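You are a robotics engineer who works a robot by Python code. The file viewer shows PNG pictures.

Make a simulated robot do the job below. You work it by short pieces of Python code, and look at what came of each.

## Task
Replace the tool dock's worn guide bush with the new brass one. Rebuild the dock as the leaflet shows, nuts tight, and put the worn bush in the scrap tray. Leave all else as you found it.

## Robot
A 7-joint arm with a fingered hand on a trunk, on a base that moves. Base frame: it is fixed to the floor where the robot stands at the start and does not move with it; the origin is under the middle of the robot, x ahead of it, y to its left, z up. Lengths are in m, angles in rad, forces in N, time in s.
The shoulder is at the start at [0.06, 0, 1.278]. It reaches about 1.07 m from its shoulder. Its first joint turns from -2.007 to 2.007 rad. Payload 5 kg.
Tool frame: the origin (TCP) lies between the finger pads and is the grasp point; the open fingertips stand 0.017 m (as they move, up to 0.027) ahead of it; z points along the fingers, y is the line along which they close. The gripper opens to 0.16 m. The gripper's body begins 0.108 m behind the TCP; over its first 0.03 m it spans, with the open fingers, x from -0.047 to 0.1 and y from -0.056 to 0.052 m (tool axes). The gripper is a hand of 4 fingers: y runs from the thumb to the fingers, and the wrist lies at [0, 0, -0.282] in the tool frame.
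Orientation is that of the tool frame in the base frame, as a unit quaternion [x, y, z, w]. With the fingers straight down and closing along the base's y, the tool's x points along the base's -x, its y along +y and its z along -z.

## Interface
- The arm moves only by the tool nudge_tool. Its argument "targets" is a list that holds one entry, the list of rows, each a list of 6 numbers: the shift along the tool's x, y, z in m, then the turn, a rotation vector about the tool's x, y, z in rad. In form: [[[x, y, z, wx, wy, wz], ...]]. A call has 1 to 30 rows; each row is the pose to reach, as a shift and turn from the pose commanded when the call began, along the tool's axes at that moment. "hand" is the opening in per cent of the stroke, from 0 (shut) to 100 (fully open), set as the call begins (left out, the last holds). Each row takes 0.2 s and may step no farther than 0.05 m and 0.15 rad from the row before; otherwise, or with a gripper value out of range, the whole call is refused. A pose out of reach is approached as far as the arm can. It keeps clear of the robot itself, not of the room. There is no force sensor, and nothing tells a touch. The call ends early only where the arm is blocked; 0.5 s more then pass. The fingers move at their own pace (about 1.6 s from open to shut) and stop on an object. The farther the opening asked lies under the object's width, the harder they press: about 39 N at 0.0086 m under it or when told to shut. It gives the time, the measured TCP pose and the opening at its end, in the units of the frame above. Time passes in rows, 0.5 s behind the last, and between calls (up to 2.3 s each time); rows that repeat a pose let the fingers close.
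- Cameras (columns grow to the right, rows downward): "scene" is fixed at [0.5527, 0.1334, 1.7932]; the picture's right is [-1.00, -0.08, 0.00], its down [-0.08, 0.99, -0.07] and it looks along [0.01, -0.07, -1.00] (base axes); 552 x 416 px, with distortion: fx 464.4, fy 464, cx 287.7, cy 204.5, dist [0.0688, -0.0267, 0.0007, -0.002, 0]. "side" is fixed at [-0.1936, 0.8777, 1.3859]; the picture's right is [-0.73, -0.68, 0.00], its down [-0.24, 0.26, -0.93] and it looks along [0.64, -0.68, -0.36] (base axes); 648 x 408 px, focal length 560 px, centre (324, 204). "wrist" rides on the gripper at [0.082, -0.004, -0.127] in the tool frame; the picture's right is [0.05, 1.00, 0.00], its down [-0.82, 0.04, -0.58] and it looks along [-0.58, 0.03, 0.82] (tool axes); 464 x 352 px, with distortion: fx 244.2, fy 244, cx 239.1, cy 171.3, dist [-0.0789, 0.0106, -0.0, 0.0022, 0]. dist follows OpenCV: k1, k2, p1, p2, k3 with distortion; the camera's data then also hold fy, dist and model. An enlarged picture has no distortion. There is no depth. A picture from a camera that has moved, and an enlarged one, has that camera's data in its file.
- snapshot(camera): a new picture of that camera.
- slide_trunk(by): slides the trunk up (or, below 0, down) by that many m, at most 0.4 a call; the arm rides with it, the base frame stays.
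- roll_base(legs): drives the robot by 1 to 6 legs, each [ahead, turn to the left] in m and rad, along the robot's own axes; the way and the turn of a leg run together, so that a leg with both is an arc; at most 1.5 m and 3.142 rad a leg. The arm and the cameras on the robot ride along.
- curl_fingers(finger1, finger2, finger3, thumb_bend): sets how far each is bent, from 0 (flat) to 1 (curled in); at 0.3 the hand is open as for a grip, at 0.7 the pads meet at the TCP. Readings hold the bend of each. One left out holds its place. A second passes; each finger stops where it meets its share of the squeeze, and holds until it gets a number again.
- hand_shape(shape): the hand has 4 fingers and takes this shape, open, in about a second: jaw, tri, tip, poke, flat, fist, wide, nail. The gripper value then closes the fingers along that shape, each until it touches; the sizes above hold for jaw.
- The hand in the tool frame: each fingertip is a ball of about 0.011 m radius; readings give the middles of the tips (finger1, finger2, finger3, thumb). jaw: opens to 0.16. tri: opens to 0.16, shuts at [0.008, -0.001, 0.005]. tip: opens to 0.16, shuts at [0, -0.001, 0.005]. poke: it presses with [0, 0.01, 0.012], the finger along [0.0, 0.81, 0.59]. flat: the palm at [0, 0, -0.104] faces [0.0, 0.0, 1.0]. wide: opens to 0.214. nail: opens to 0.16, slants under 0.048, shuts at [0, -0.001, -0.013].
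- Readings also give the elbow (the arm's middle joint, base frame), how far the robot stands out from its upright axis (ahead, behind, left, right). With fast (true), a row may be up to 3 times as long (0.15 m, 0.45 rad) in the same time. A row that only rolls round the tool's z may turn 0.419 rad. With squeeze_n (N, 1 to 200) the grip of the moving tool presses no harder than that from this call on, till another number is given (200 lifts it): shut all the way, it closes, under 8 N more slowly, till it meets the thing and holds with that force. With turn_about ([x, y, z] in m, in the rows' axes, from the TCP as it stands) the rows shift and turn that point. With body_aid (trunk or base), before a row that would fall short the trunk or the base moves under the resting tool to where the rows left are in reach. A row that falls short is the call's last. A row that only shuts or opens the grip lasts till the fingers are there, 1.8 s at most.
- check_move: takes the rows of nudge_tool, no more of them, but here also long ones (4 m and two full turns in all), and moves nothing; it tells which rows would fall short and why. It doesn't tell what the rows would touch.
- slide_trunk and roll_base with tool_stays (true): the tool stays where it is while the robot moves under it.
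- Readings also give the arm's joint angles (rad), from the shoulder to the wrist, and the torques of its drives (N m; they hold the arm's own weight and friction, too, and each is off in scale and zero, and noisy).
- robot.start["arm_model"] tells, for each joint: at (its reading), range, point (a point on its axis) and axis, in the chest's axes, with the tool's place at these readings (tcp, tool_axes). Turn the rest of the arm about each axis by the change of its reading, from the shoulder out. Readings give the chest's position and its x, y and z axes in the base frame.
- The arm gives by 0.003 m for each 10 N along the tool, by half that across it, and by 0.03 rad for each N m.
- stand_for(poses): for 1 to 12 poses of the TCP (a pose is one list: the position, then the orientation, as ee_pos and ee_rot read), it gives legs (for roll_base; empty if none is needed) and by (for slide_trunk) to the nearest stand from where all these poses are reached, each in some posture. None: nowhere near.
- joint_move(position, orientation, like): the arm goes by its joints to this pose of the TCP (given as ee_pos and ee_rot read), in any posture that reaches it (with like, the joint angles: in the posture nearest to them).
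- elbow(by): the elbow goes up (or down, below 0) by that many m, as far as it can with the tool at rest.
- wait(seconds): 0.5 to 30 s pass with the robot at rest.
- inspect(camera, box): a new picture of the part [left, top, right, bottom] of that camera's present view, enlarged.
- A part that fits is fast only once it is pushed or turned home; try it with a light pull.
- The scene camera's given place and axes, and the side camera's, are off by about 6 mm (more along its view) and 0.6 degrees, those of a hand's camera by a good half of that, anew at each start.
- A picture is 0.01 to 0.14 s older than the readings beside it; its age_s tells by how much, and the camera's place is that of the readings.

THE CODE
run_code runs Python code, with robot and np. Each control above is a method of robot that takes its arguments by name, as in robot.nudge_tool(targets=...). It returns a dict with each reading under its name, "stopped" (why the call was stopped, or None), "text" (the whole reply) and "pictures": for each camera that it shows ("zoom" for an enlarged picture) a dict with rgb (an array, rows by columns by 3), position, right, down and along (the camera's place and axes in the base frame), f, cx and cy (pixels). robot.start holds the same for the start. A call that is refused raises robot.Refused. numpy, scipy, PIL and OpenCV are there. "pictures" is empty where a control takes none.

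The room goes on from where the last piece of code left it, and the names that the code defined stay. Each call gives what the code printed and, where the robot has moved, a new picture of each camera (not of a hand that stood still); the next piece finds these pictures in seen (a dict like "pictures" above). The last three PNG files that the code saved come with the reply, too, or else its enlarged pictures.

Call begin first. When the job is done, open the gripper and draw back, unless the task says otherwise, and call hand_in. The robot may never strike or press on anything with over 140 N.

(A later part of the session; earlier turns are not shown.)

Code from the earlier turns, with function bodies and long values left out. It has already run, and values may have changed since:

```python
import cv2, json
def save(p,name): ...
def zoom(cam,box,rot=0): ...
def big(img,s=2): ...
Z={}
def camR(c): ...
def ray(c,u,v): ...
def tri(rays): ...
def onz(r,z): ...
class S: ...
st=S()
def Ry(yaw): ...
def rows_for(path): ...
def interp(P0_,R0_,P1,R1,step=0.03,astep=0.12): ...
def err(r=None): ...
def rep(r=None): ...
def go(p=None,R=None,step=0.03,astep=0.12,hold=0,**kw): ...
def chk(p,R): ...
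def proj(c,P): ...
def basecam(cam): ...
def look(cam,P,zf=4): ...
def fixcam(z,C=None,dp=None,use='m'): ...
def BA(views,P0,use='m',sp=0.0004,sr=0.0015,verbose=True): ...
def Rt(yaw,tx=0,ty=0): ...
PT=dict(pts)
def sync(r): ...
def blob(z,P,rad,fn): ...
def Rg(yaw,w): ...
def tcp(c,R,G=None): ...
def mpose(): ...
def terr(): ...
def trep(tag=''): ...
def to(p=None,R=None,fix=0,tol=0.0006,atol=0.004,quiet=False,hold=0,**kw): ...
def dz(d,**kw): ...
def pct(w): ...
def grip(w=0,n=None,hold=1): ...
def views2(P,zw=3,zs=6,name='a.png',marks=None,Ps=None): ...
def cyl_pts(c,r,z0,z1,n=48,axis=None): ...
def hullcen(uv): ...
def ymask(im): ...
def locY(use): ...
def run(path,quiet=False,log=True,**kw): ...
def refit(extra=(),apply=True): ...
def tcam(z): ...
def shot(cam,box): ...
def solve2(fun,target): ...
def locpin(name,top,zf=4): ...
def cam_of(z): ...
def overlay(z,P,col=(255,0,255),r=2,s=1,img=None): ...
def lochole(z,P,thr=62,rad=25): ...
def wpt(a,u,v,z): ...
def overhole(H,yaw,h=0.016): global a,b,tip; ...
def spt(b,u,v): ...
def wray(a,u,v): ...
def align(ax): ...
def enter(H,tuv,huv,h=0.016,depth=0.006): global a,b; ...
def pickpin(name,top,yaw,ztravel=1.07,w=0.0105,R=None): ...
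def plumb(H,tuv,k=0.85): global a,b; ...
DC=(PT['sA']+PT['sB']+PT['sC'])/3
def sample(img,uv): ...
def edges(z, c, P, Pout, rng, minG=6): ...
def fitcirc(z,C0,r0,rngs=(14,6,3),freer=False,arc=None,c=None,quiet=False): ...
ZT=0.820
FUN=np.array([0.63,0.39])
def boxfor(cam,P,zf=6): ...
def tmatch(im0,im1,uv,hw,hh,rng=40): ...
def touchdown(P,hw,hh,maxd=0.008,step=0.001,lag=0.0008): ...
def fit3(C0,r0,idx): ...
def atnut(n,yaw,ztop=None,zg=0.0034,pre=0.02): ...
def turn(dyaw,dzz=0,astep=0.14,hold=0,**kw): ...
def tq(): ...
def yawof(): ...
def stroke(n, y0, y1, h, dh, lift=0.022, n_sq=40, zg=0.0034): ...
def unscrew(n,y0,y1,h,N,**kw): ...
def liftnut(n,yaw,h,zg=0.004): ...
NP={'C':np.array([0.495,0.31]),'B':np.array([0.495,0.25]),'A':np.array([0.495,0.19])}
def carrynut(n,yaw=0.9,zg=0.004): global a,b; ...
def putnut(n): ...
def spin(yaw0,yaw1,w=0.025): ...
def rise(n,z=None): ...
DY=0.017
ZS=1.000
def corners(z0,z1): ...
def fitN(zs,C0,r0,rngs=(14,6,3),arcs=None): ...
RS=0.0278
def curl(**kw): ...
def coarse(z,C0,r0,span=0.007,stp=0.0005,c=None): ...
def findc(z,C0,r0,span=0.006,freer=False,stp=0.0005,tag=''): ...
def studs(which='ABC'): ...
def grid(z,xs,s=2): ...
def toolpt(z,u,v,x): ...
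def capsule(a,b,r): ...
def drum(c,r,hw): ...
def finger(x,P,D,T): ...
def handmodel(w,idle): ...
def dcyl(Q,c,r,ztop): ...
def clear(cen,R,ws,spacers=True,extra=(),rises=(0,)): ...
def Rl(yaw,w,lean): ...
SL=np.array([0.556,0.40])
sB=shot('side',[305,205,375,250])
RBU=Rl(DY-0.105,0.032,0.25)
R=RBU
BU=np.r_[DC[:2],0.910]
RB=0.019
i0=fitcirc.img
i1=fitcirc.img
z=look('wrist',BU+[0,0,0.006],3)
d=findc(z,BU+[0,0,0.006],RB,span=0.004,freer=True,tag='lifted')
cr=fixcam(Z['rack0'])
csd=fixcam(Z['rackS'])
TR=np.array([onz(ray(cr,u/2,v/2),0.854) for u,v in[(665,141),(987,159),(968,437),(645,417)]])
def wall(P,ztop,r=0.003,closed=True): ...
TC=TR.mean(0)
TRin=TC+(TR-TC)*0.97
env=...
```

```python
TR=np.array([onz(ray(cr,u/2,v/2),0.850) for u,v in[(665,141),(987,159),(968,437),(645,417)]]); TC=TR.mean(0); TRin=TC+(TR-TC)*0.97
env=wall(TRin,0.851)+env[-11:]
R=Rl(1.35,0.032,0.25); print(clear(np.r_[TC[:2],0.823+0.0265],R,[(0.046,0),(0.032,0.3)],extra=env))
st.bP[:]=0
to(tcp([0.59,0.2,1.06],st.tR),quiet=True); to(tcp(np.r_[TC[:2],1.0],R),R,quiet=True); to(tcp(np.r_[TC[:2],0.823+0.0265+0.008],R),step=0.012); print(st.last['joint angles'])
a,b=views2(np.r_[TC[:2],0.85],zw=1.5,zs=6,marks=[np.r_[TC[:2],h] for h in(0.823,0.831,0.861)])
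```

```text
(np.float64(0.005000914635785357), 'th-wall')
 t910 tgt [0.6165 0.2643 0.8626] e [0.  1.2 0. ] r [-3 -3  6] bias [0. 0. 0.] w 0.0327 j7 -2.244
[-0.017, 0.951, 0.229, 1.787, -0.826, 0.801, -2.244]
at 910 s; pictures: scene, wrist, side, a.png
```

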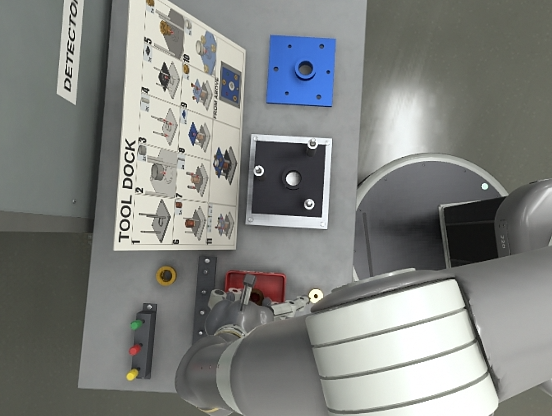

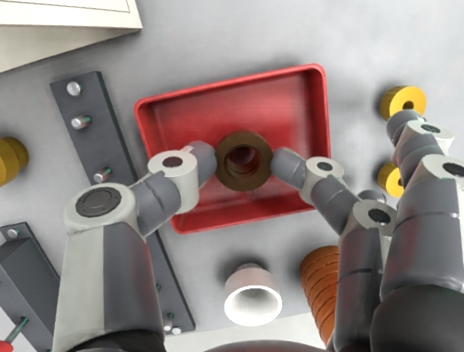

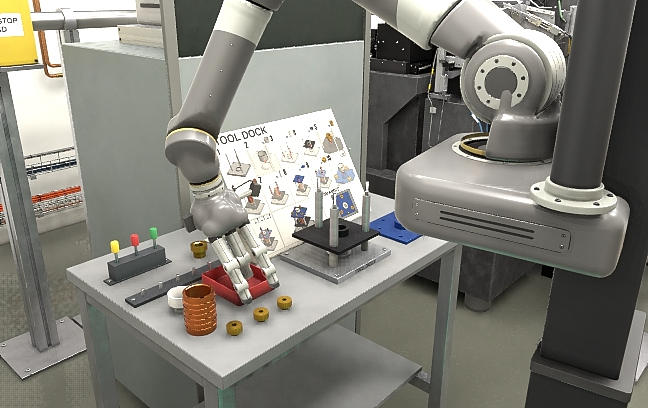

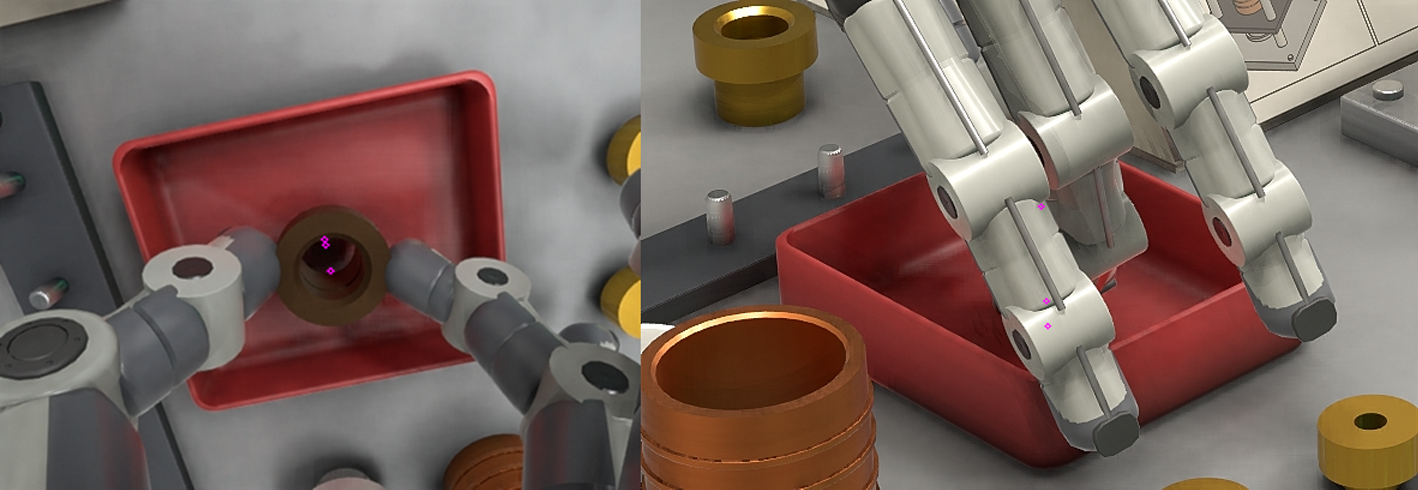

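```python
dz(-0.0085,step=0.002); grip(0.045); dz(0.04,step=0.008,quiet=True)
T=np.r_[TC[:2],0.853]; z=look('wrist',T,2); findc(z,T,RB,freer=True); i0=fitcirc.img
scB=look('scene',np.r_[DC[:2],0.896],6); sdB=shot('side',[305,205,375,250]); save(np.hstack([scB['rgb'][:408],sdB['rgb']]),'b.png')
dz(0.10,quiet=True)
NB=np.array([0.7948,0.2329,0.850]); R=Rl(-1.571,0.032,-0.25); print('wrist offset',R.apply([0,0,-0.282]))
env2=env+[('pin',PT[h][:2],0.009,0.906) for h in('h1','h2','h3')]+wall(np.array([[0.813,0.305],[0.842,0.305],[0.84,0.43],[0.811,0.43]]),0.86)
for x in np.arange(0.665,0.816,0.005): env2.append(('leaf',np.array([x,0.173]),0.003,0.8226+(x-0.6626)/0.1513*0.263))
print(clear(NB-[0,0,0.0045],R,[(0.05,0),(0.032,0.3)],extra=env2,rises=(0,0.03,0.06,0.1,0.15)))
to(tcp([0.68,0.33,1.03],Rl(0,0.032,0)),Rl(0,0.032,0),quiet=True); to(tcp([0.76,0.33,1.02],R),R,quiet=True)
to(tcp(NB+[0,0.02,0.10],R),quiet=True); to(tcp(NB+[0,0,0.035],R),step=0.015,hand=pct(0.05))
z=look('wrist',NB,3); d=findc(z,NB,RB,freer=True); save(np.hstack([i0,fitcirc.img]),'a.png'); print(st.last['joint angles'])
```

```text
t912 tgt [0.6165 0.2643 0.8541] e [ 0.9  1.2 -0.4] r [-1 -2  6] bias [0. 0. 0.] w 0.0327 j7 -2.236
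grip t913 tgt [0.6165 0.2643 0.8541] e [ 0.8  1.1 -0.5] r [-1 -2  6] bias [0. 0. 0.] w 0.0456 j7 -2.236
  tips [0.0004, 0.0328, 0.0053] [-0.0004, -0.0352, 0.0039]
 off [-0.3  0.7] r 19.06 inl 0.90
wrist offset [-0.0112  0.0697  0.273 ]
(np.float64(0.006980715022989293), 'cam-leaf')
 t925 tgt [0.7951 0.2342 0.8901] e [ 0.4  0.8 -0.6] r [ 5 -1  4] bias [0. 0. 0.] w 0.0501 j7 0.021
 off [-0.2  -0.86] r 19.01 inl 1.00
[-0.276, 1.117, -0.319, 1.304, -0.185, 0.909, 0.021]
at 925 s; pictures: scene, wrist, side, b.png, a.png
```

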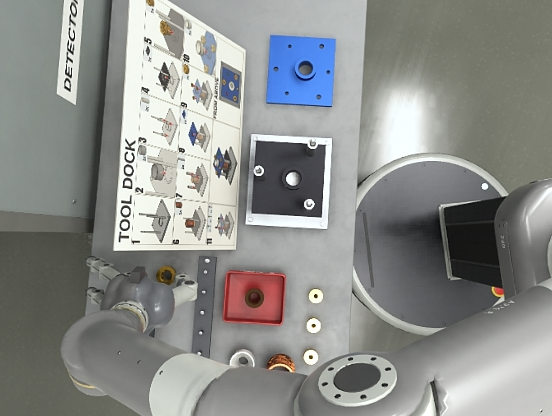

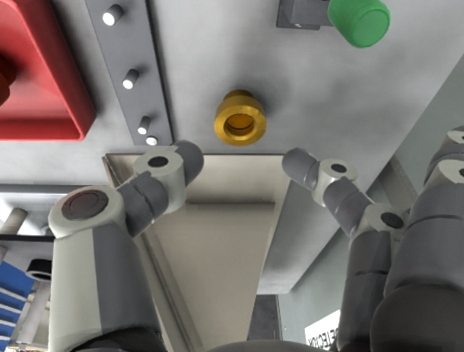

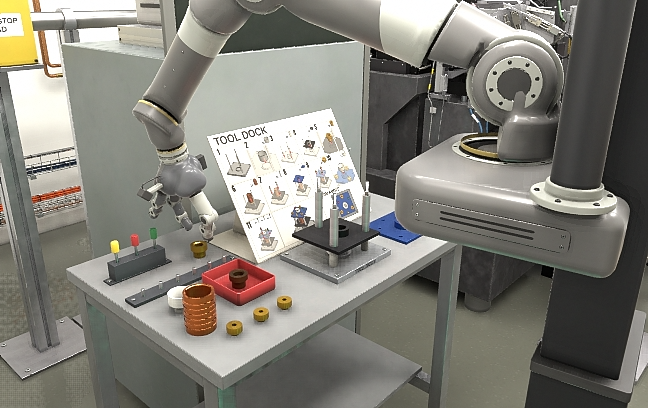

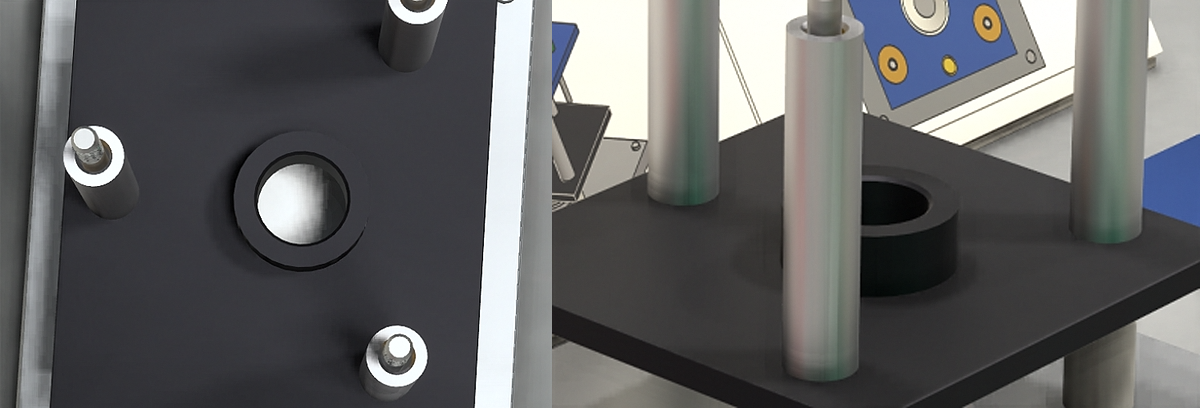

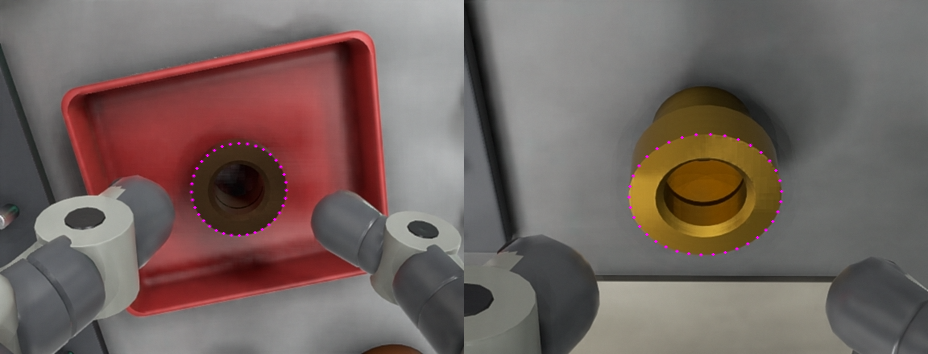

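```python
st.bP[:2]+=d; R=Rl(-1.571,0.032,-0.32); print(clear(NB-[0,0,0.0045],R,[(0.05,0),(0.032,0.3)],extra=env2,rises=(0,0.03)))
to(tcp(NB+[0,0,0.02],R),R,step=0.01,quiet=True); z=look('wrist',NB,3); d=findc(z,NB,RB,freer=True); st.bP[:2]+=d
to(tcp(NB-[0,0,0.005],R),step=0.006); z=look('wrist',NB,3); d=findc(z,NB,RB,span=0.003,freer=True); i0=fitcirc.img
st.bP[:2]+=d; to(quiet=True)
grip(0,12,hold=3); dz(0.015,step=0.004); z=look('wrist',NB+[0,0,0.015],3); d=findc(z,NB+[0,0,0.015],RB,span=0.004,freer=True)
save(np.hstack([i0,fitcirc.img]),'a.png'); save(look('side',NB+[0,0,0.06],3),'b.png')
```

```text
(np.float64(0.01810269918545877), 'cam-leaf')
 off [-0.57  0.24] r 18.92 inl 0.99
 t927 tgt [0.7951 0.2345 0.85  ] e [0.2 0.7 0.6] r [ 3 -4  3] bias [-0.8 -0.6  0. ] w 0.0501 j7 0.096
 off [ 0.32 -1.25] r 18.94 inl 0.96
grip t929 tgt [0.7951 0.2345 0.85  ] e [ 0.1 -0.6 -0.6] r [ 3 -4  3] bias [-0.4 -1.9  0. ] w 0.0342 j7 0.094
  tips [-0.0003, 0.0259, 0.0069] [0.0, -0.0291, 0.0035]
 t931 tgt [0.7951 0.2345 0.865 ] e [-0.1 -1.3 -1.1] r [ 3 -4  3] bias [-0.4 -1.9  0. ] w 0.0341 j7 0.086
 off [0.1  0.83] r 19.09 inl 0.79
at 931 s; pictures: scene, wrist, side, a.png, b.png
```

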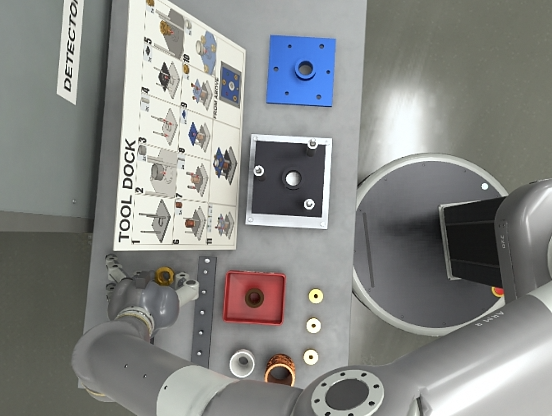

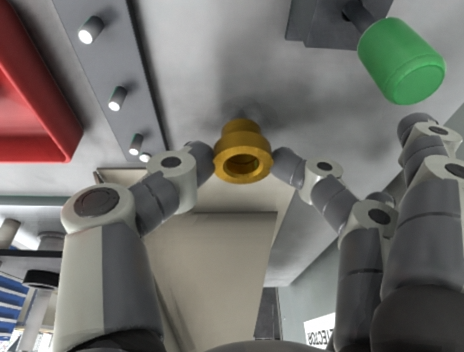

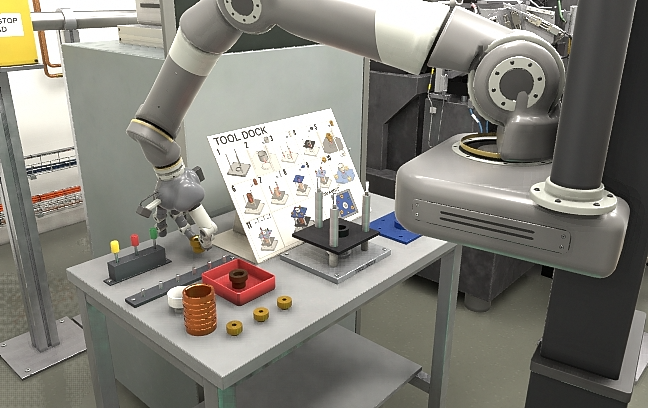

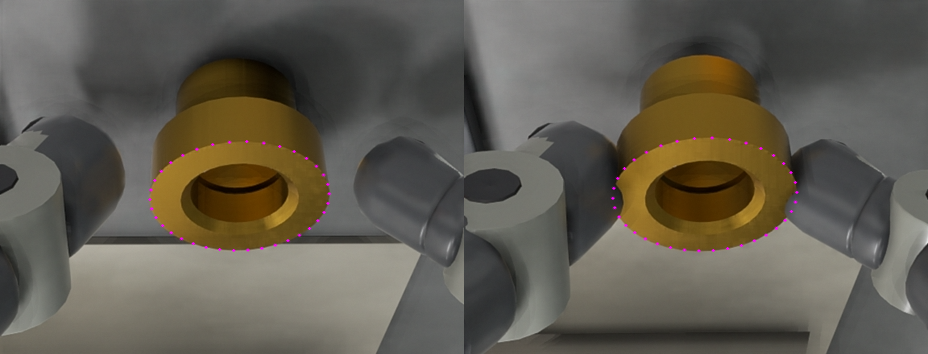

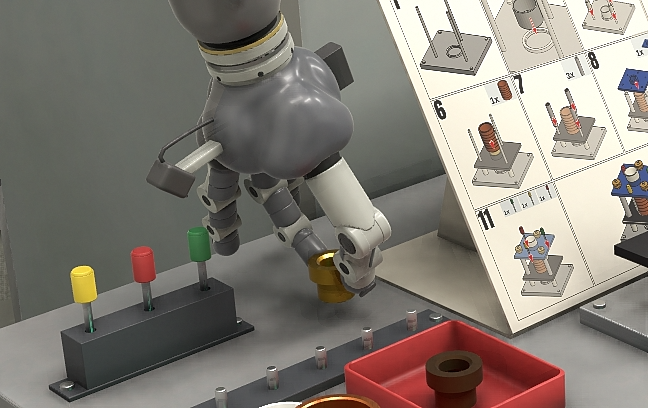

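```python
dock=wall(np.array([[0.5,-0.05],[0.637,-0.047],[0.635,0.097],[0.497,0.094]]),0.882)+wall(np.array([[0.483,-0.072],[0.652,-0.069],[0.649,0.119],[0.48,0.116]]),0.835)
env3=env2+dock
for spot in([0.49,0.175],[0.47,0.18]):
    for lean,yaws in((-0.32,(-1.571,-1.2,-0.8,-0.4,0,0.5,1.0)),(0.25,(0,0.5,0.9,1.2,1.5))):
        print(spot,lean,[(y,round(float(m)*1000),w) for y in yaws for m,w in [clear(np.r_[spot,0.846],Rl(y,0.032,lean),[(0.05,0),(0.032,0.3)],extra=env3,rises=(0,0.04,0.08))]])
```

```text
[0.49, 0.175] -0.32 [(-1.571, -9, 'f1-wall'), (-1.2, -12, 'f1-wall'), (-0.8, -4, 'f3-wall'), (-0.4, -4, 'f1-nut'), (0, 9, 'th-wall'), (0.5, 1, 'th-wall'), (1.0, 10, 'th-wall')]
[0.49, 0.175] 0.25 [(0, 4, 'f3-nut'), (0.5, 5, 'f3-nut'), (0.9, 22, 'th-wall'), (1.2, 31, 'th-wall'), (1.5, 25, 'th-wall')]
[0.47, 0.18] -0.32 [(-1.571, -13, 'f1-wall'), (-1.2, 0, 'f1-wall'), (-0.8, -5, 'f3-wall'), (-0.4, 5, 'f1-nut'), (0, 9, 'f3-nut'), (0.5, 11, 'th-wall'), (1.0, 15, 'th-wall')]
[0.47, 0.18] 0.25 [(0, -3, 'f3-nut'), (0.5, 18, 'th-wall'), (0.9, 27, 'th-wall'), (1.2, 36, 'th-wall'), (1.5, 34, 'th-wall')]
at 931 s; pictures: none, as the robot has not moved
```

```python
IB=np.array([0.55,-0.322,0.850]); st.bP[:]=0
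to(tcp(NB+[0,0.0,0.06],R),step=0.012,quiet=True); to(tcp([0.76,0.30,0.99],R),step=0.02,quiet=True); to(tcp([0.56,0.28,1.07],R),quiet=True)
to(tcp([0.53,0.0,1.07],R),quiet=True); to(tcp(np.r_[IB[:2],1.07],R),quiet=True); to(tcp(IB+[0,0,0.01],R),step=0.02); print(st.last['joint angles'])
z=look('wrist',IB+[0,0,0.015],2); d=findc(z,IB+[0,0,0.015],RB,span=0.004,freer=True); save(fitcirc.img,'a.png')
```

```text
t944 tgt [ 0.5503 -0.3204  0.865 ] e [ 0.1  0.9 -0.2] r [2 3 3] bias [0. 0. 0.] w 0.0341 j7 -0.833
[0.688, 0.976, -0.304, 1.773, 0.07, 0.216, -0.833]
 off [0.24 0.83] r 19.46 inl 0.66
at 943 s; pictures: scene, wrist, side, a.png
```

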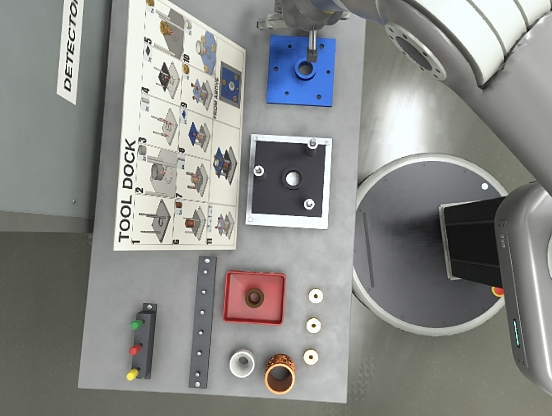

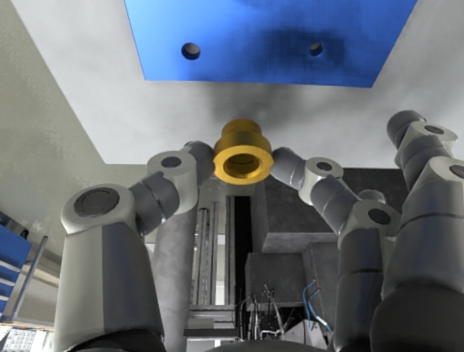

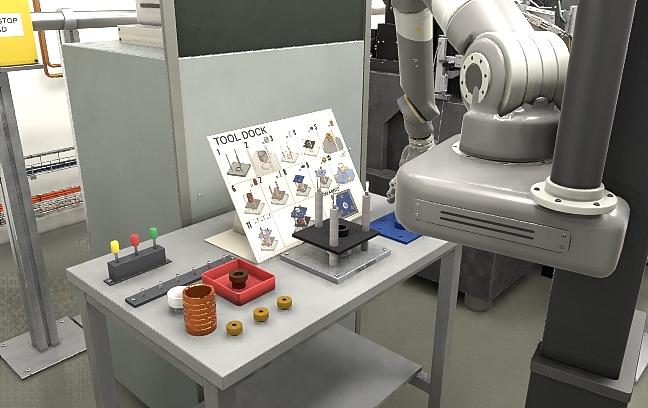

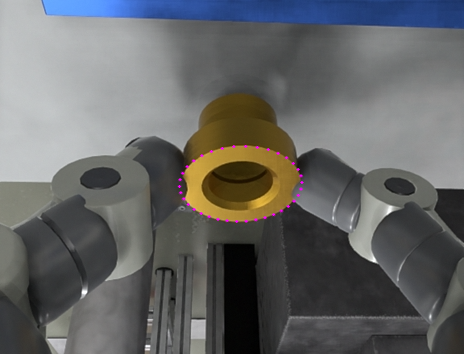

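```python
dz(-0.012,step=0.004,quiet=True); dz(-0.0035,step=0.0015); grip(0.05); dz(0.03,step=0.008,quiet=True)
R=Rl(-1.571,0.032,0.25); to(tcp(IB+[0,0,0.03],R),R,quiet=True,hand=pct(0.047))
z=look('wrist',IB,3); d=findc(z,IB,RB,freer=True); i0=fitcirc.img; assert fitcirc.inl>0.8
st.bP[:2]+=d; to(tcp(IB+[0,0,0.008],R),step=0.008,quiet=True); to(tcp(IB-[0,0,0.004],R),step=0.004)
z=look('wrist',IB,3); d=findc(z,IB,RB,span=0.003,freer=True); st.bP[:2]+=d; to(quiet=True)
grip(0,15,hold=3); dz(0.015,step=0.004); z=look('wrist',IB+[0,0,0.015],3); d=findc(z,IB+[0,0,0.015],RB,span=0.004,freer=True)
save(np.hstack([i0,fitcirc.img]),'a.png')
```

```text
t945 tgt [ 0.5503 -0.3204  0.8495] e [ 1.3  1.1 -0.1] r [2 0 5] bias [0. 0. 0.] w 0.034 j7 -0.824
grip t947 tgt [ 0.5503 -0.3204  0.8495] e [ 1.4  0.9 -1.8] r [2 0 5] bias [0. 0. 0.] w 0.0515 j7 -0.824
  tips [0.0001, 0.0353, 0.0062] [0.0001, -0.0383, 0.0041]
 off [0.55 1.32] r 19.00 inl 1.00
 t951 tgt [ 0.5503 -0.3233  0.8511] e [ 3.   3.6 -0.4] r [0 0 1] bias [0.5 1.3 0. ] w 0.0463 j7 -1.347
 off [-0.24 -0.94] r 19.01 inl 1.00
grip t953 tgt [ 0.5503 -0.3233  0.8511] e [ 1.5  1.1 -0.9] r [-3  0  1] bias [0.3 0.4 0. ] w 0.0312 j7 -1.349
  tips [-0.0003, 0.0261, 0.0055] [-0.0003, -0.0276, 0.0034]
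 t955 tgt [ 0.5503 -0.3233  0.8661] e [ 0.6  1.7 -1.4] r [-3  0  1] bias [0.3 0.4 0. ] w 0.0312 j7 -1.363
 off [ 1.  -0.2] r 19.16 inl 0.83
at 955 s; pictures: scene, wrist, side, a.png
```

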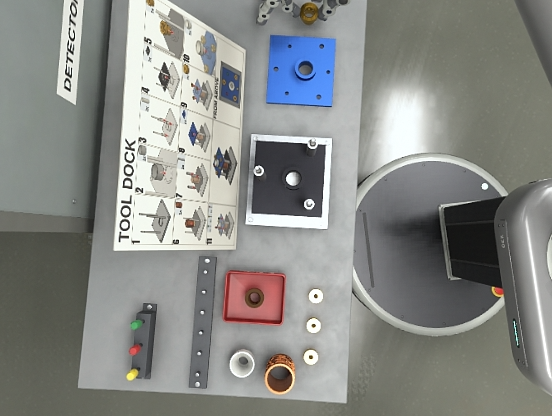

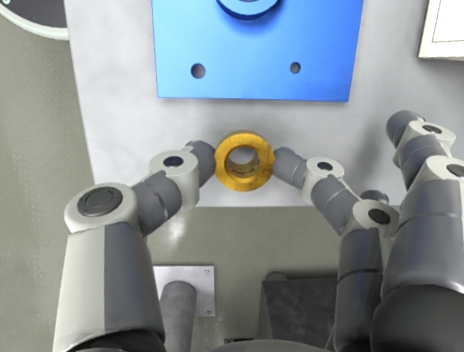

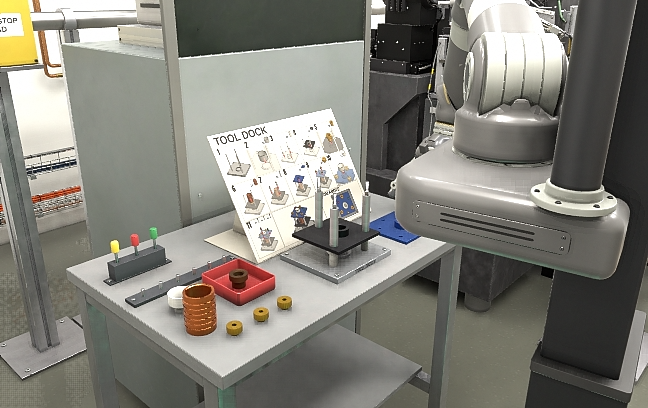

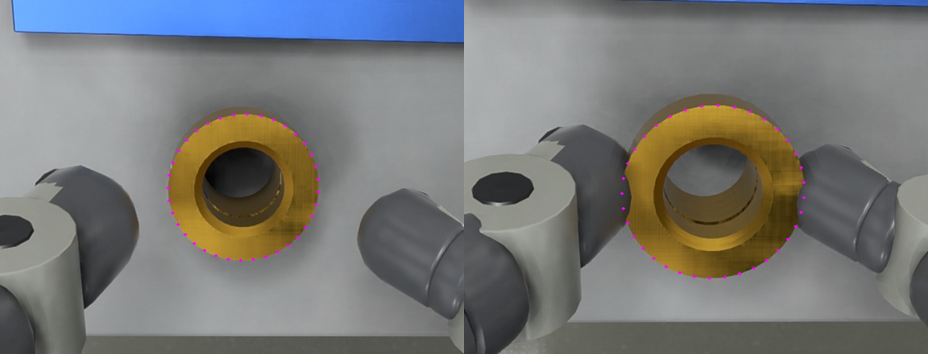

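```python
BO=np.r_[DC[:2],0.896]
d1=findc(scB,BO,0.0217,span=0.003,freer=True,tag='boss scene'); ims=[fitcirc.img]
d2=findc(scB,BO,0.0155,span=0.003,freer=True,tag='bore scene')
for n in'AC': findc(scB,np.r_[PT['n'+n][:2],ZS],0.003,span=0.003,stp=0.00033,tag='stud scene')
dz(0.2,step=0.025,quiet=True); st.bP[:]=0; R=RBU
to(tcp([0.55,-0.1,1.07],R),R,quiet=True); to(tcp(np.r_[DC[:2],1.06],R),quiet=True); to(tcp(np.r_[DC[:2],1.02],R),step=0.01)
ds=studs('BC'); T=np.r_[DC[:2],1.024]; z=look('wrist',T,3); dh=findc(z,T,RB,span=0.004,freer=True,tag='held')
s=look('side',T-[0,0,0.015],6); save(np.hstack([cv2.resize(fitcirc.img,(535,408)),overlay(s,[T,T-[0,0,0.03]])]),'a.png')
```

```text
boss scene off [-0.69  0.89] r 21.90 inl 0.69
bore scene off [-1.01  0.43] r 15.05 inl 0.69
stud scene off [0.06 0.39] r 3.00 inl 1.00
stud scene off [0.09 0.2 ] r 3.00 inl 1.00
 t962 tgt [0.5596 0.0234 1.0251] e [-0.3  1.2 -0.9] r [4 0 0] bias [0. 0. 0.] w 0.0309 j7 -1.847
stud B off [-4.75  4.81] r 3.00 inl 0.71
stud C off [-0.18 -1.73] r 3.00 inl 1.00
held off [0.29 0.96] r 19.18 inl 0.86
at 962 s; pictures: scene, wrist, side, a.png
```

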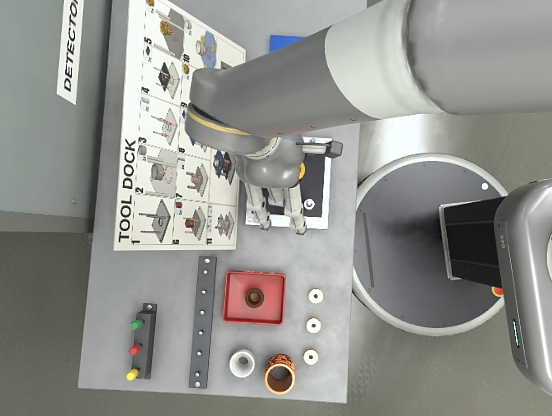

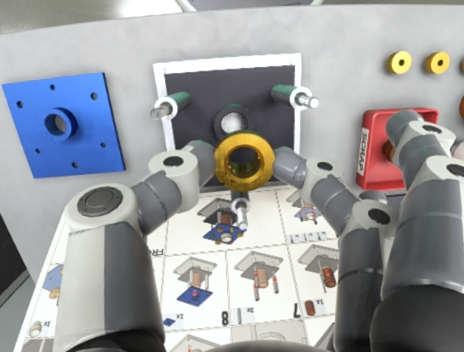

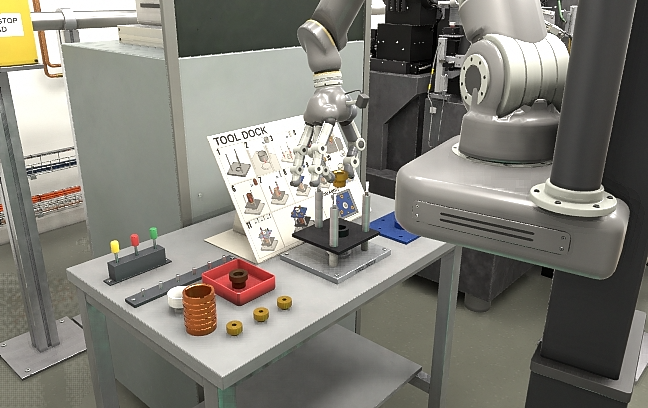

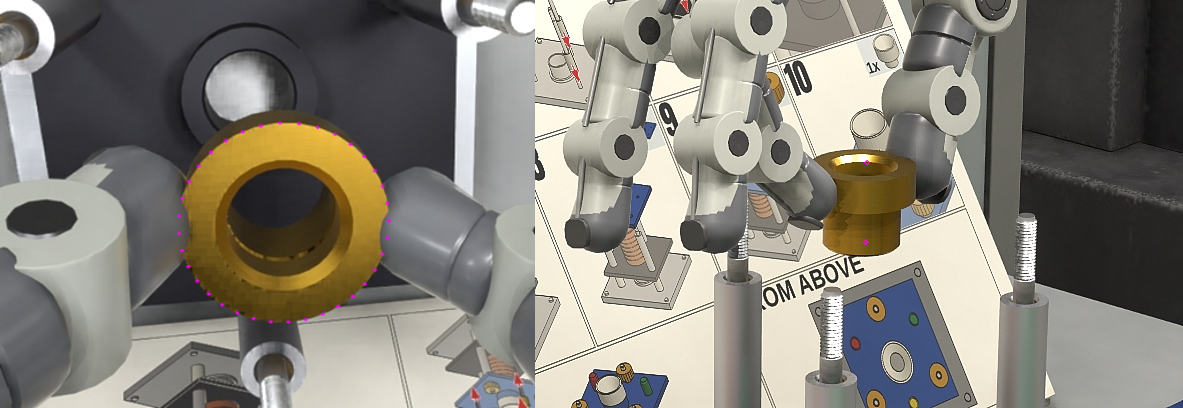

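```python
BOc=DC[:2]+[-0.0008,0.0003]
st.bP[:2]+=[-0.0002,-0.0014]
to(tcp(np.r_[BOc-dh,0.936-0.004],R),step=0.01)
ds=studs('BC'); T=np.r_[BOc,0.936]; z=look('wrist',T-[0,0,0.015],3); dh2=findc(z,T,RB,span=0.003,freer=True,tag='held')
BO=np.r_[BOc,0.896]; db=fitcirc(z,BO,0.0217,rngs=(9,5,3),arc=(2.1,4.2)); 
s=shot('side',[305,195,385,250]); save(np.hstack([cv2.resize(fitcirc.img,(535,408)),overlay(s,[T,T-[0,0,0.03],BO])]),'a.png')
```

```text
t964 tgt [0.5585 0.0227 0.9371] e [ 0.6 -0.6 -1. ] r [4 0 0] bias [-0.2 -1.4  0. ] w 0.0309 j7 -1.744
stud B off [ 0.44 -0.1 ] r 3.00 inl 1.00
stud C off [0.21 0.62] r 3.00 inl 1.00
held off [ 0.06 -0.03] r 19.21 inl 0.89
circle [0.5577 0.0239] off [0.23 0.34] r 21.70 inl 64 / 70
at 964 s; pictures: scene, wrist, side, a.png
```

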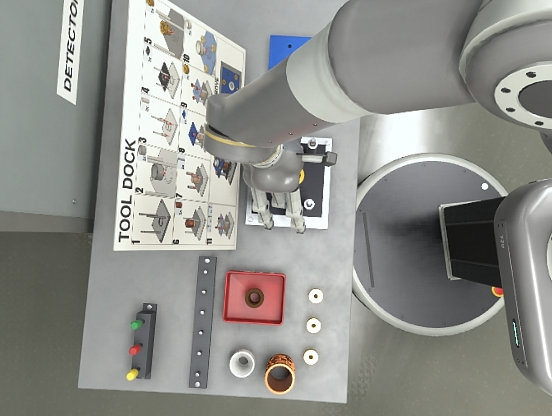

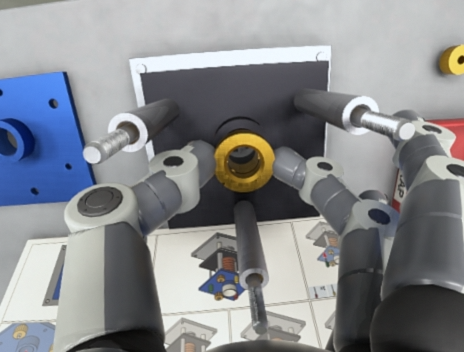

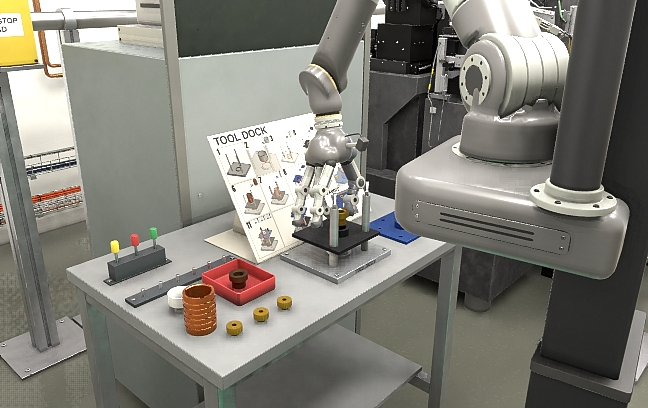

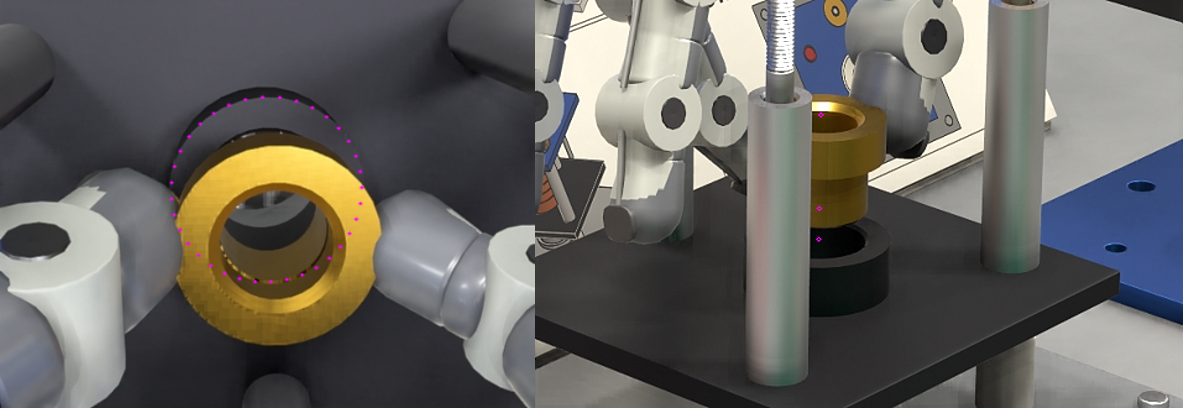

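```python
st.bP[:2]+=[0.0002,0.0003]
for dd in(0.008,0.005,0.006,0.005):
    dz(-dd,step=0.002); T=np.r_[BOc,st.tP[2]-0.9371+0.936]; z=look('wrist',T,3); d=findc(z,T,RB,span=0.003,freer=True,tag='held')
    if terr()[0][2]>0.002 or np.abs(d).max()>0.0015: break
s=shot('side',[305,195,385,250]); save(np.hstack([cv2.resize(fitcirc.img,(535,408)),s['rgb']]),'a.png')
```

```text
t966 tgt [0.5585 0.0227 0.9291] e [ 1.1 -0.7 -2.8] r [4 0 0] bias [ 0.  -1.1  0. ] w 0.0309 j7 -1.737
held off [ 0.06 -0.02] r 19.22 inl 0.89
 t967 tgt [0.5585 0.0227 0.9241] e [ 0.6 -0.7 -0.5] r [4 0 0] bias [ 0.  -1.1  0. ] w 0.031 j7 -1.731
held off [ 0.05 -0.  ] r 19.24 inl 0.87
 t968 tgt [0.5585 0.0227 0.9181] e [2.  1.8 0.1] r [4 0 0] bias [ 0.  -1.1  0. ] w 0.031 j7 -1.723
held off [ 0.05 -0.01] r 19.24 inl 0.89
 t968 tgt [0.5585 0.0227 0.9131] e [ 0.5  1.7 -1.2] r [4 0 0] bias [ 0.  -1.1  0. ] w 0.031 j7 -1.717
held off [ 0.04 -0.02] r 19.27 inl 0.88
at 968 s; pictures: scene, wrist, side, a.png
```

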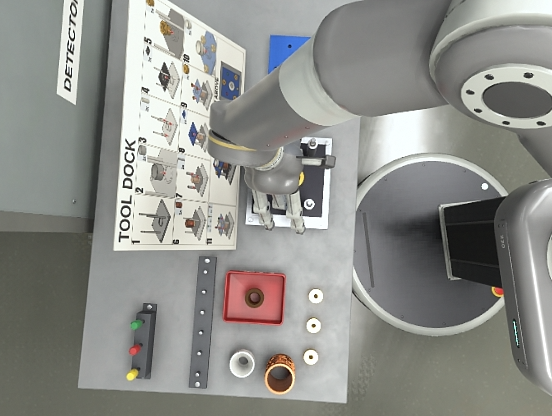

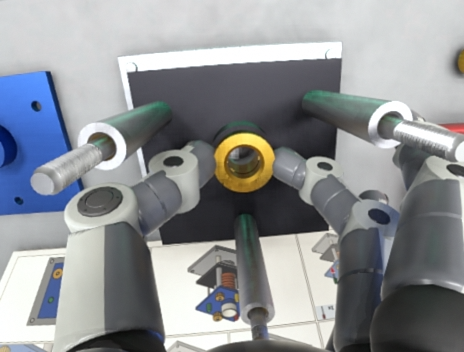

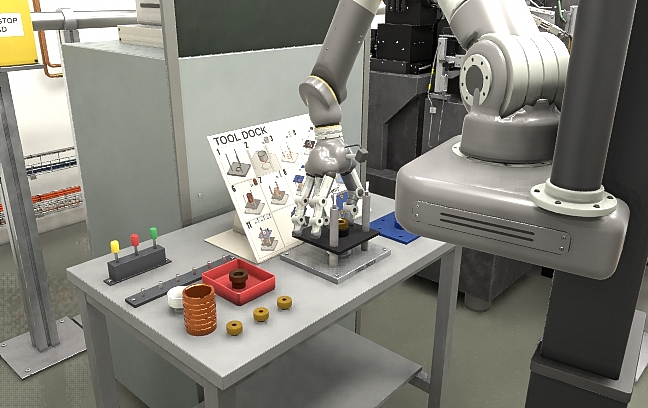

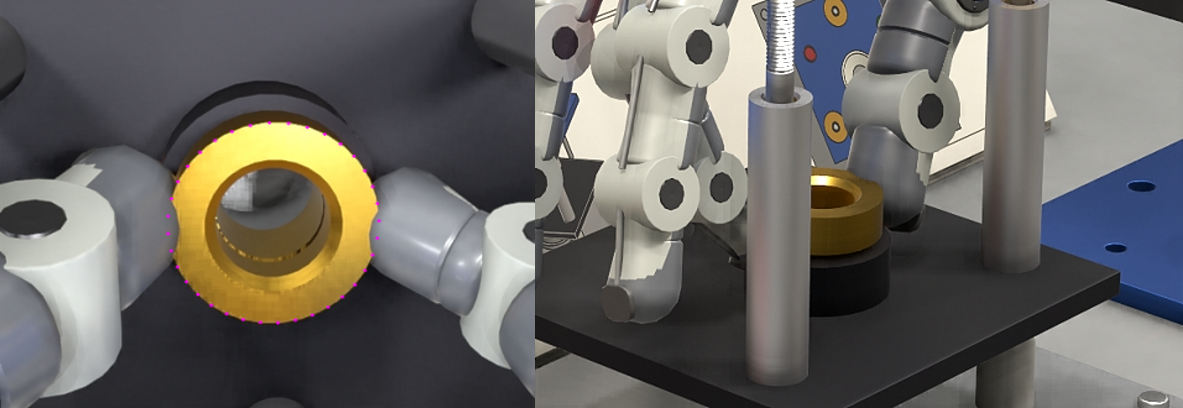

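```python
dz(-0.004,step=0.001,hold=1); grip(0.045); dz(0.02,step=0.005,quiet=True); dz(0.11,step=0.012)
s=shot('side',[305,205,375,250]); save(np.hstack([sB['rgb'],s['rgb']]),'a.png')
z=look('wrist',BU,4); dN=findc(z,np.r_[BOc,0.910],RB,freer=True); ds=studs('BC')
```

```text
t970 tgt [0.5585 0.0227 0.9091] e [0.6 1.1 0.4] r [ 6 -2 -1] bias [ 0.  -1.1  0. ] w 0.0312 j7 -1.717
grip t971 tgt [0.5585 0.0227 0.9091] e [ 1.1 -0.5 -0.7] r [ 4 -2  0] bias [ 0.  -1.1  0. ] w 0.0453 j7 -1.716
  tips [0.0003, 0.0332, 0.0064] [0.0002, -0.0351, 0.0052]
 t975 tgt [0.5585 0.0227 1.0391] e [-0.2 -0.  -0.1] r [ 4 -3  0] bias [ 0.  -1.1  0. ] w 0.0453 j7 -1.869
 off [-0.7  -1.53] r 19.05 inl 1.00
stud B off [-5.21  4.83] r 3.00 inl 0.66
stud C off [-0.22 -0.7 ] r 3.00 inl 1.00
at 975 s; pictures: scene, wrist, side, a.png
```

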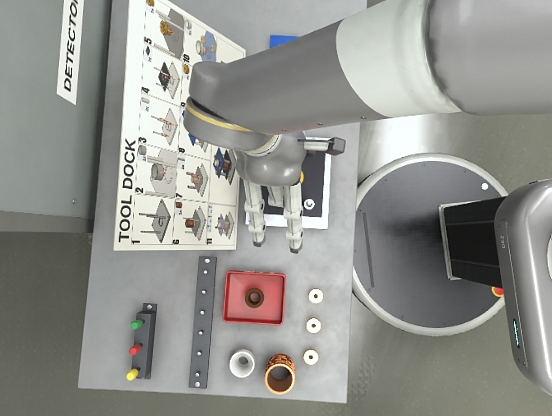

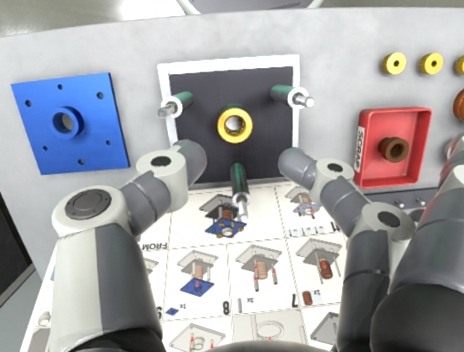

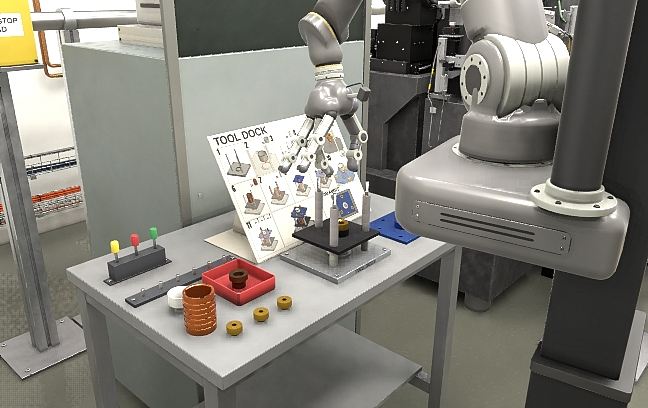

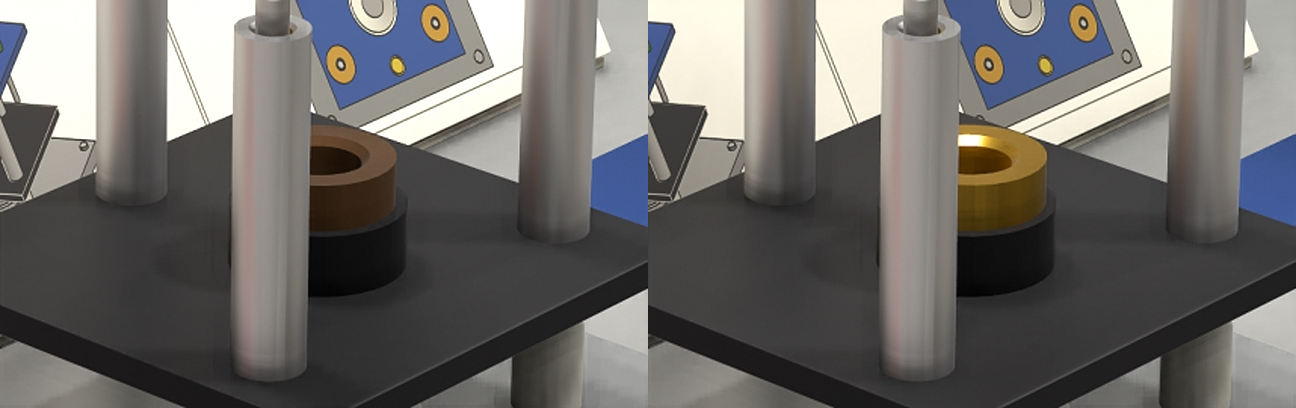

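```python
R=Rl(DY,0.05,0.15); st.bP[:]=0; T=np.r_[SL+[-0.001,0.0004],ZT+0.075]
to(tcp([0.56,0.15,1.07],R),R,quiet=True,hand=pct(0.067)); to(tcp(np.r_[T[:2],1.0],R),quiet=True); to(tcp(T+[0,0,0.025],R),step=0.015,quiet=True)
z=look('wrist',T,2.2); d=findc(z,T,RS,freer=True); st.bP[:2]+=d
to(tcp(T-[0,0,0.010],R),step=0.007,quiet=True); z=look('wrist',T,2); d=findc(z,T,RS,span=0.003,freer=True); i0=fitcirc.img
if fitcirc.inl>0.6: st.bP[:2]+=d; to(quiet=True)
grip(0,15,hold=3); dz(0.012,step=0.003); z=look('wrist',T+[0,0,0.012],2); d=findc(z,T+[0,0,0.012],RS,span=0.004,freer=True,tag='held')
assert fitcirc.inl>0.6
dz(0.185,step=0.02,quiet=True); st.bP[:]=0
to(tcp(np.r_[BOc,1.085],R),step=0.02); ds=studs('BC')
T=np.r_[BOc,1.095]; z=look('wrist',T-[0,0,0.02],2); dh=findc(z,T,RS,span=0.004,freer=True,tag='held')
s=look('side',T-[0,0,0.04],5); save(np.hstack([cv2.resize(overlay(z,[T-[0,0,0.075]],img=fitcirc.img),(535,408)),overlay(s,[T,T-[0,0,0.075]])]),'a.png')
```

```text
off [-0.29 -0.01] r 27.64 inl 0.93
 off [-0.69 -0.21] r 27.53 inl 0.90
grip t985 tgt [0.5558 0.4008 0.8902] e [-0.1  0.7 -1.4] r [ 1  2 -3] bias [-1.  -0.2  0. ] w 0.0497 j7 -0.986
  tips [0.0007, 0.0347, 0.0059] [0.0004, -0.0374, 0.004]
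 t987 tgt [0.5558 0.4008 0.9022] e [-0.4  2.2 -1.4] r [-1  2 -5] bias [-1.  -0.2  0. ] w 0.0497 j7 -0.995
held off [0.04 0.6 ] r 27.62 inl 0.99
 t994 tgt [0.5582 0.0239 1.0902] e [ 0.4  1.1 -0.8] r [ 3  2 -3] bias [0. 0. 0.] w 0.0496 j7 -1.984
stud B off [-0.25 -1.42] r 3.00 inl 0.97
stud C off [-0.56 -1.24] r 3.00 inl 1.00
held off [-0.2   0.58] r 27.53 inl 0.93
at 994 s; pictures: scene, wrist, side, a.png
```

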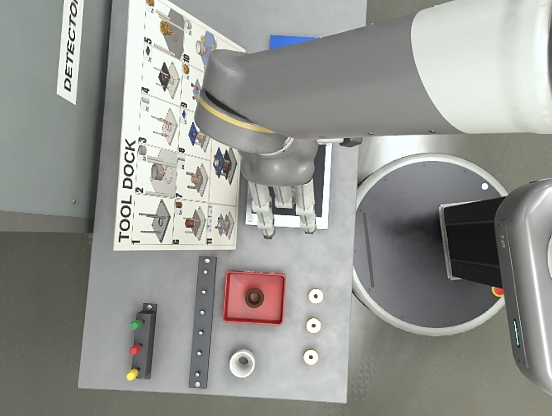

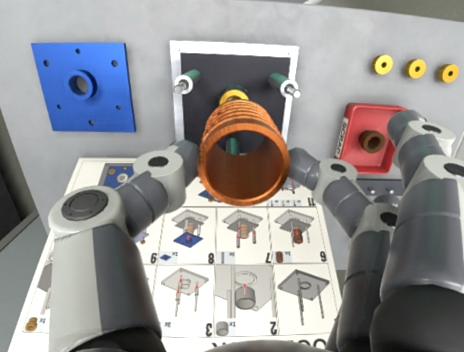

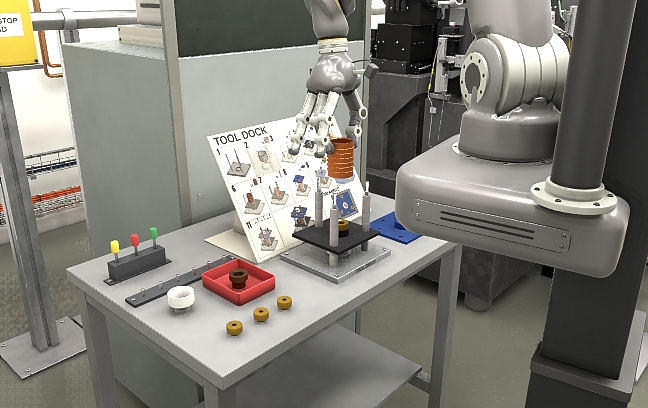

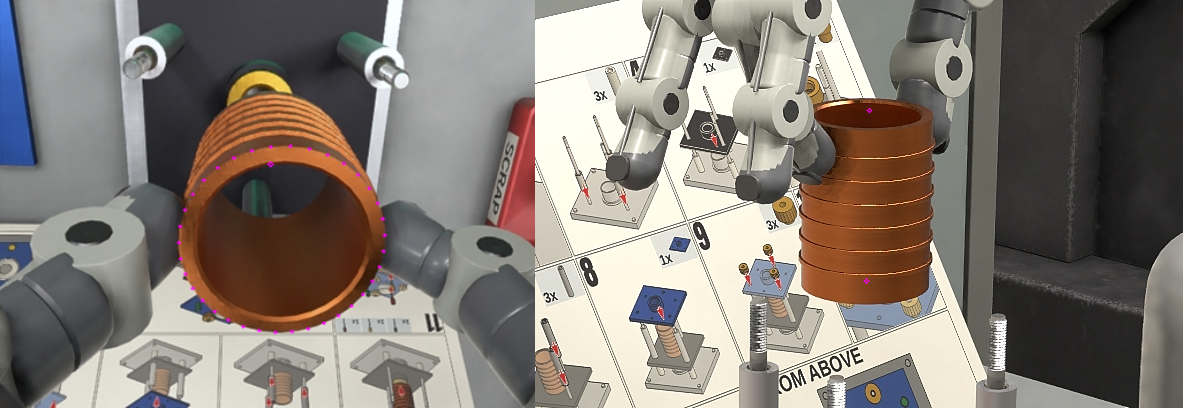

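```python
fitcirc(z,T-[0,0,0.076],0.0233,rngs=(9,5,3),arc=(-1.0,1.0)); i0=fitcirc.img
st.bP[:2]+=[-0.0003,-0.0013]
to(tcp(np.r_[BOc-dh,0.916+0.066],R),step=0.012)
ds=studs('BC'); T=np.r_[BOc,0.992]; z=look('wrist',T-[0,0,0.04],3)
fitcirc(z,T-[0,0,0.076],0.0233,rngs=(9,5,3),arc=(-1.0,1.0)); i1=fitcirc.img
fitcirc(z,np.r_[BOc,0.910],RB,rngs=(9,5,3),arc=(-0.9,0.9)); i2=fitcirc.img
save(np.hstack([i0,i1,i2]),'a.png'); save(overlay(shot('side',[305,195,385,250]),[T-[0,0,0.076],np.r_[BOc,0.91]]),'b.png')
```

```text
circle [0.5572 0.024 ] off [-0.24  0.47] r 23.30 inl 63 / 70
 t996 tgt [0.5584 0.0233 0.9872] e [ 1.3 -0.6 -0.6] r [ 1  2 -1] bias [-0.3 -1.3  0. ] w 0.0496 j7 -1.827
stud B off [-0.31 -0.49] r 3.00 inl 1.00
stud C off [-4.4  -5.03] r 3.00 inl 0.68
circle [0.5577 0.0234] off [ 0.23 -0.11] r 23.30 inl 70 / 70
circle [0.5572 0.0233] off [-0.3  -0.19] r 19.00 inl 70 / 70
at 996 s; pictures: scene, wrist, side, a.png, b.png
```

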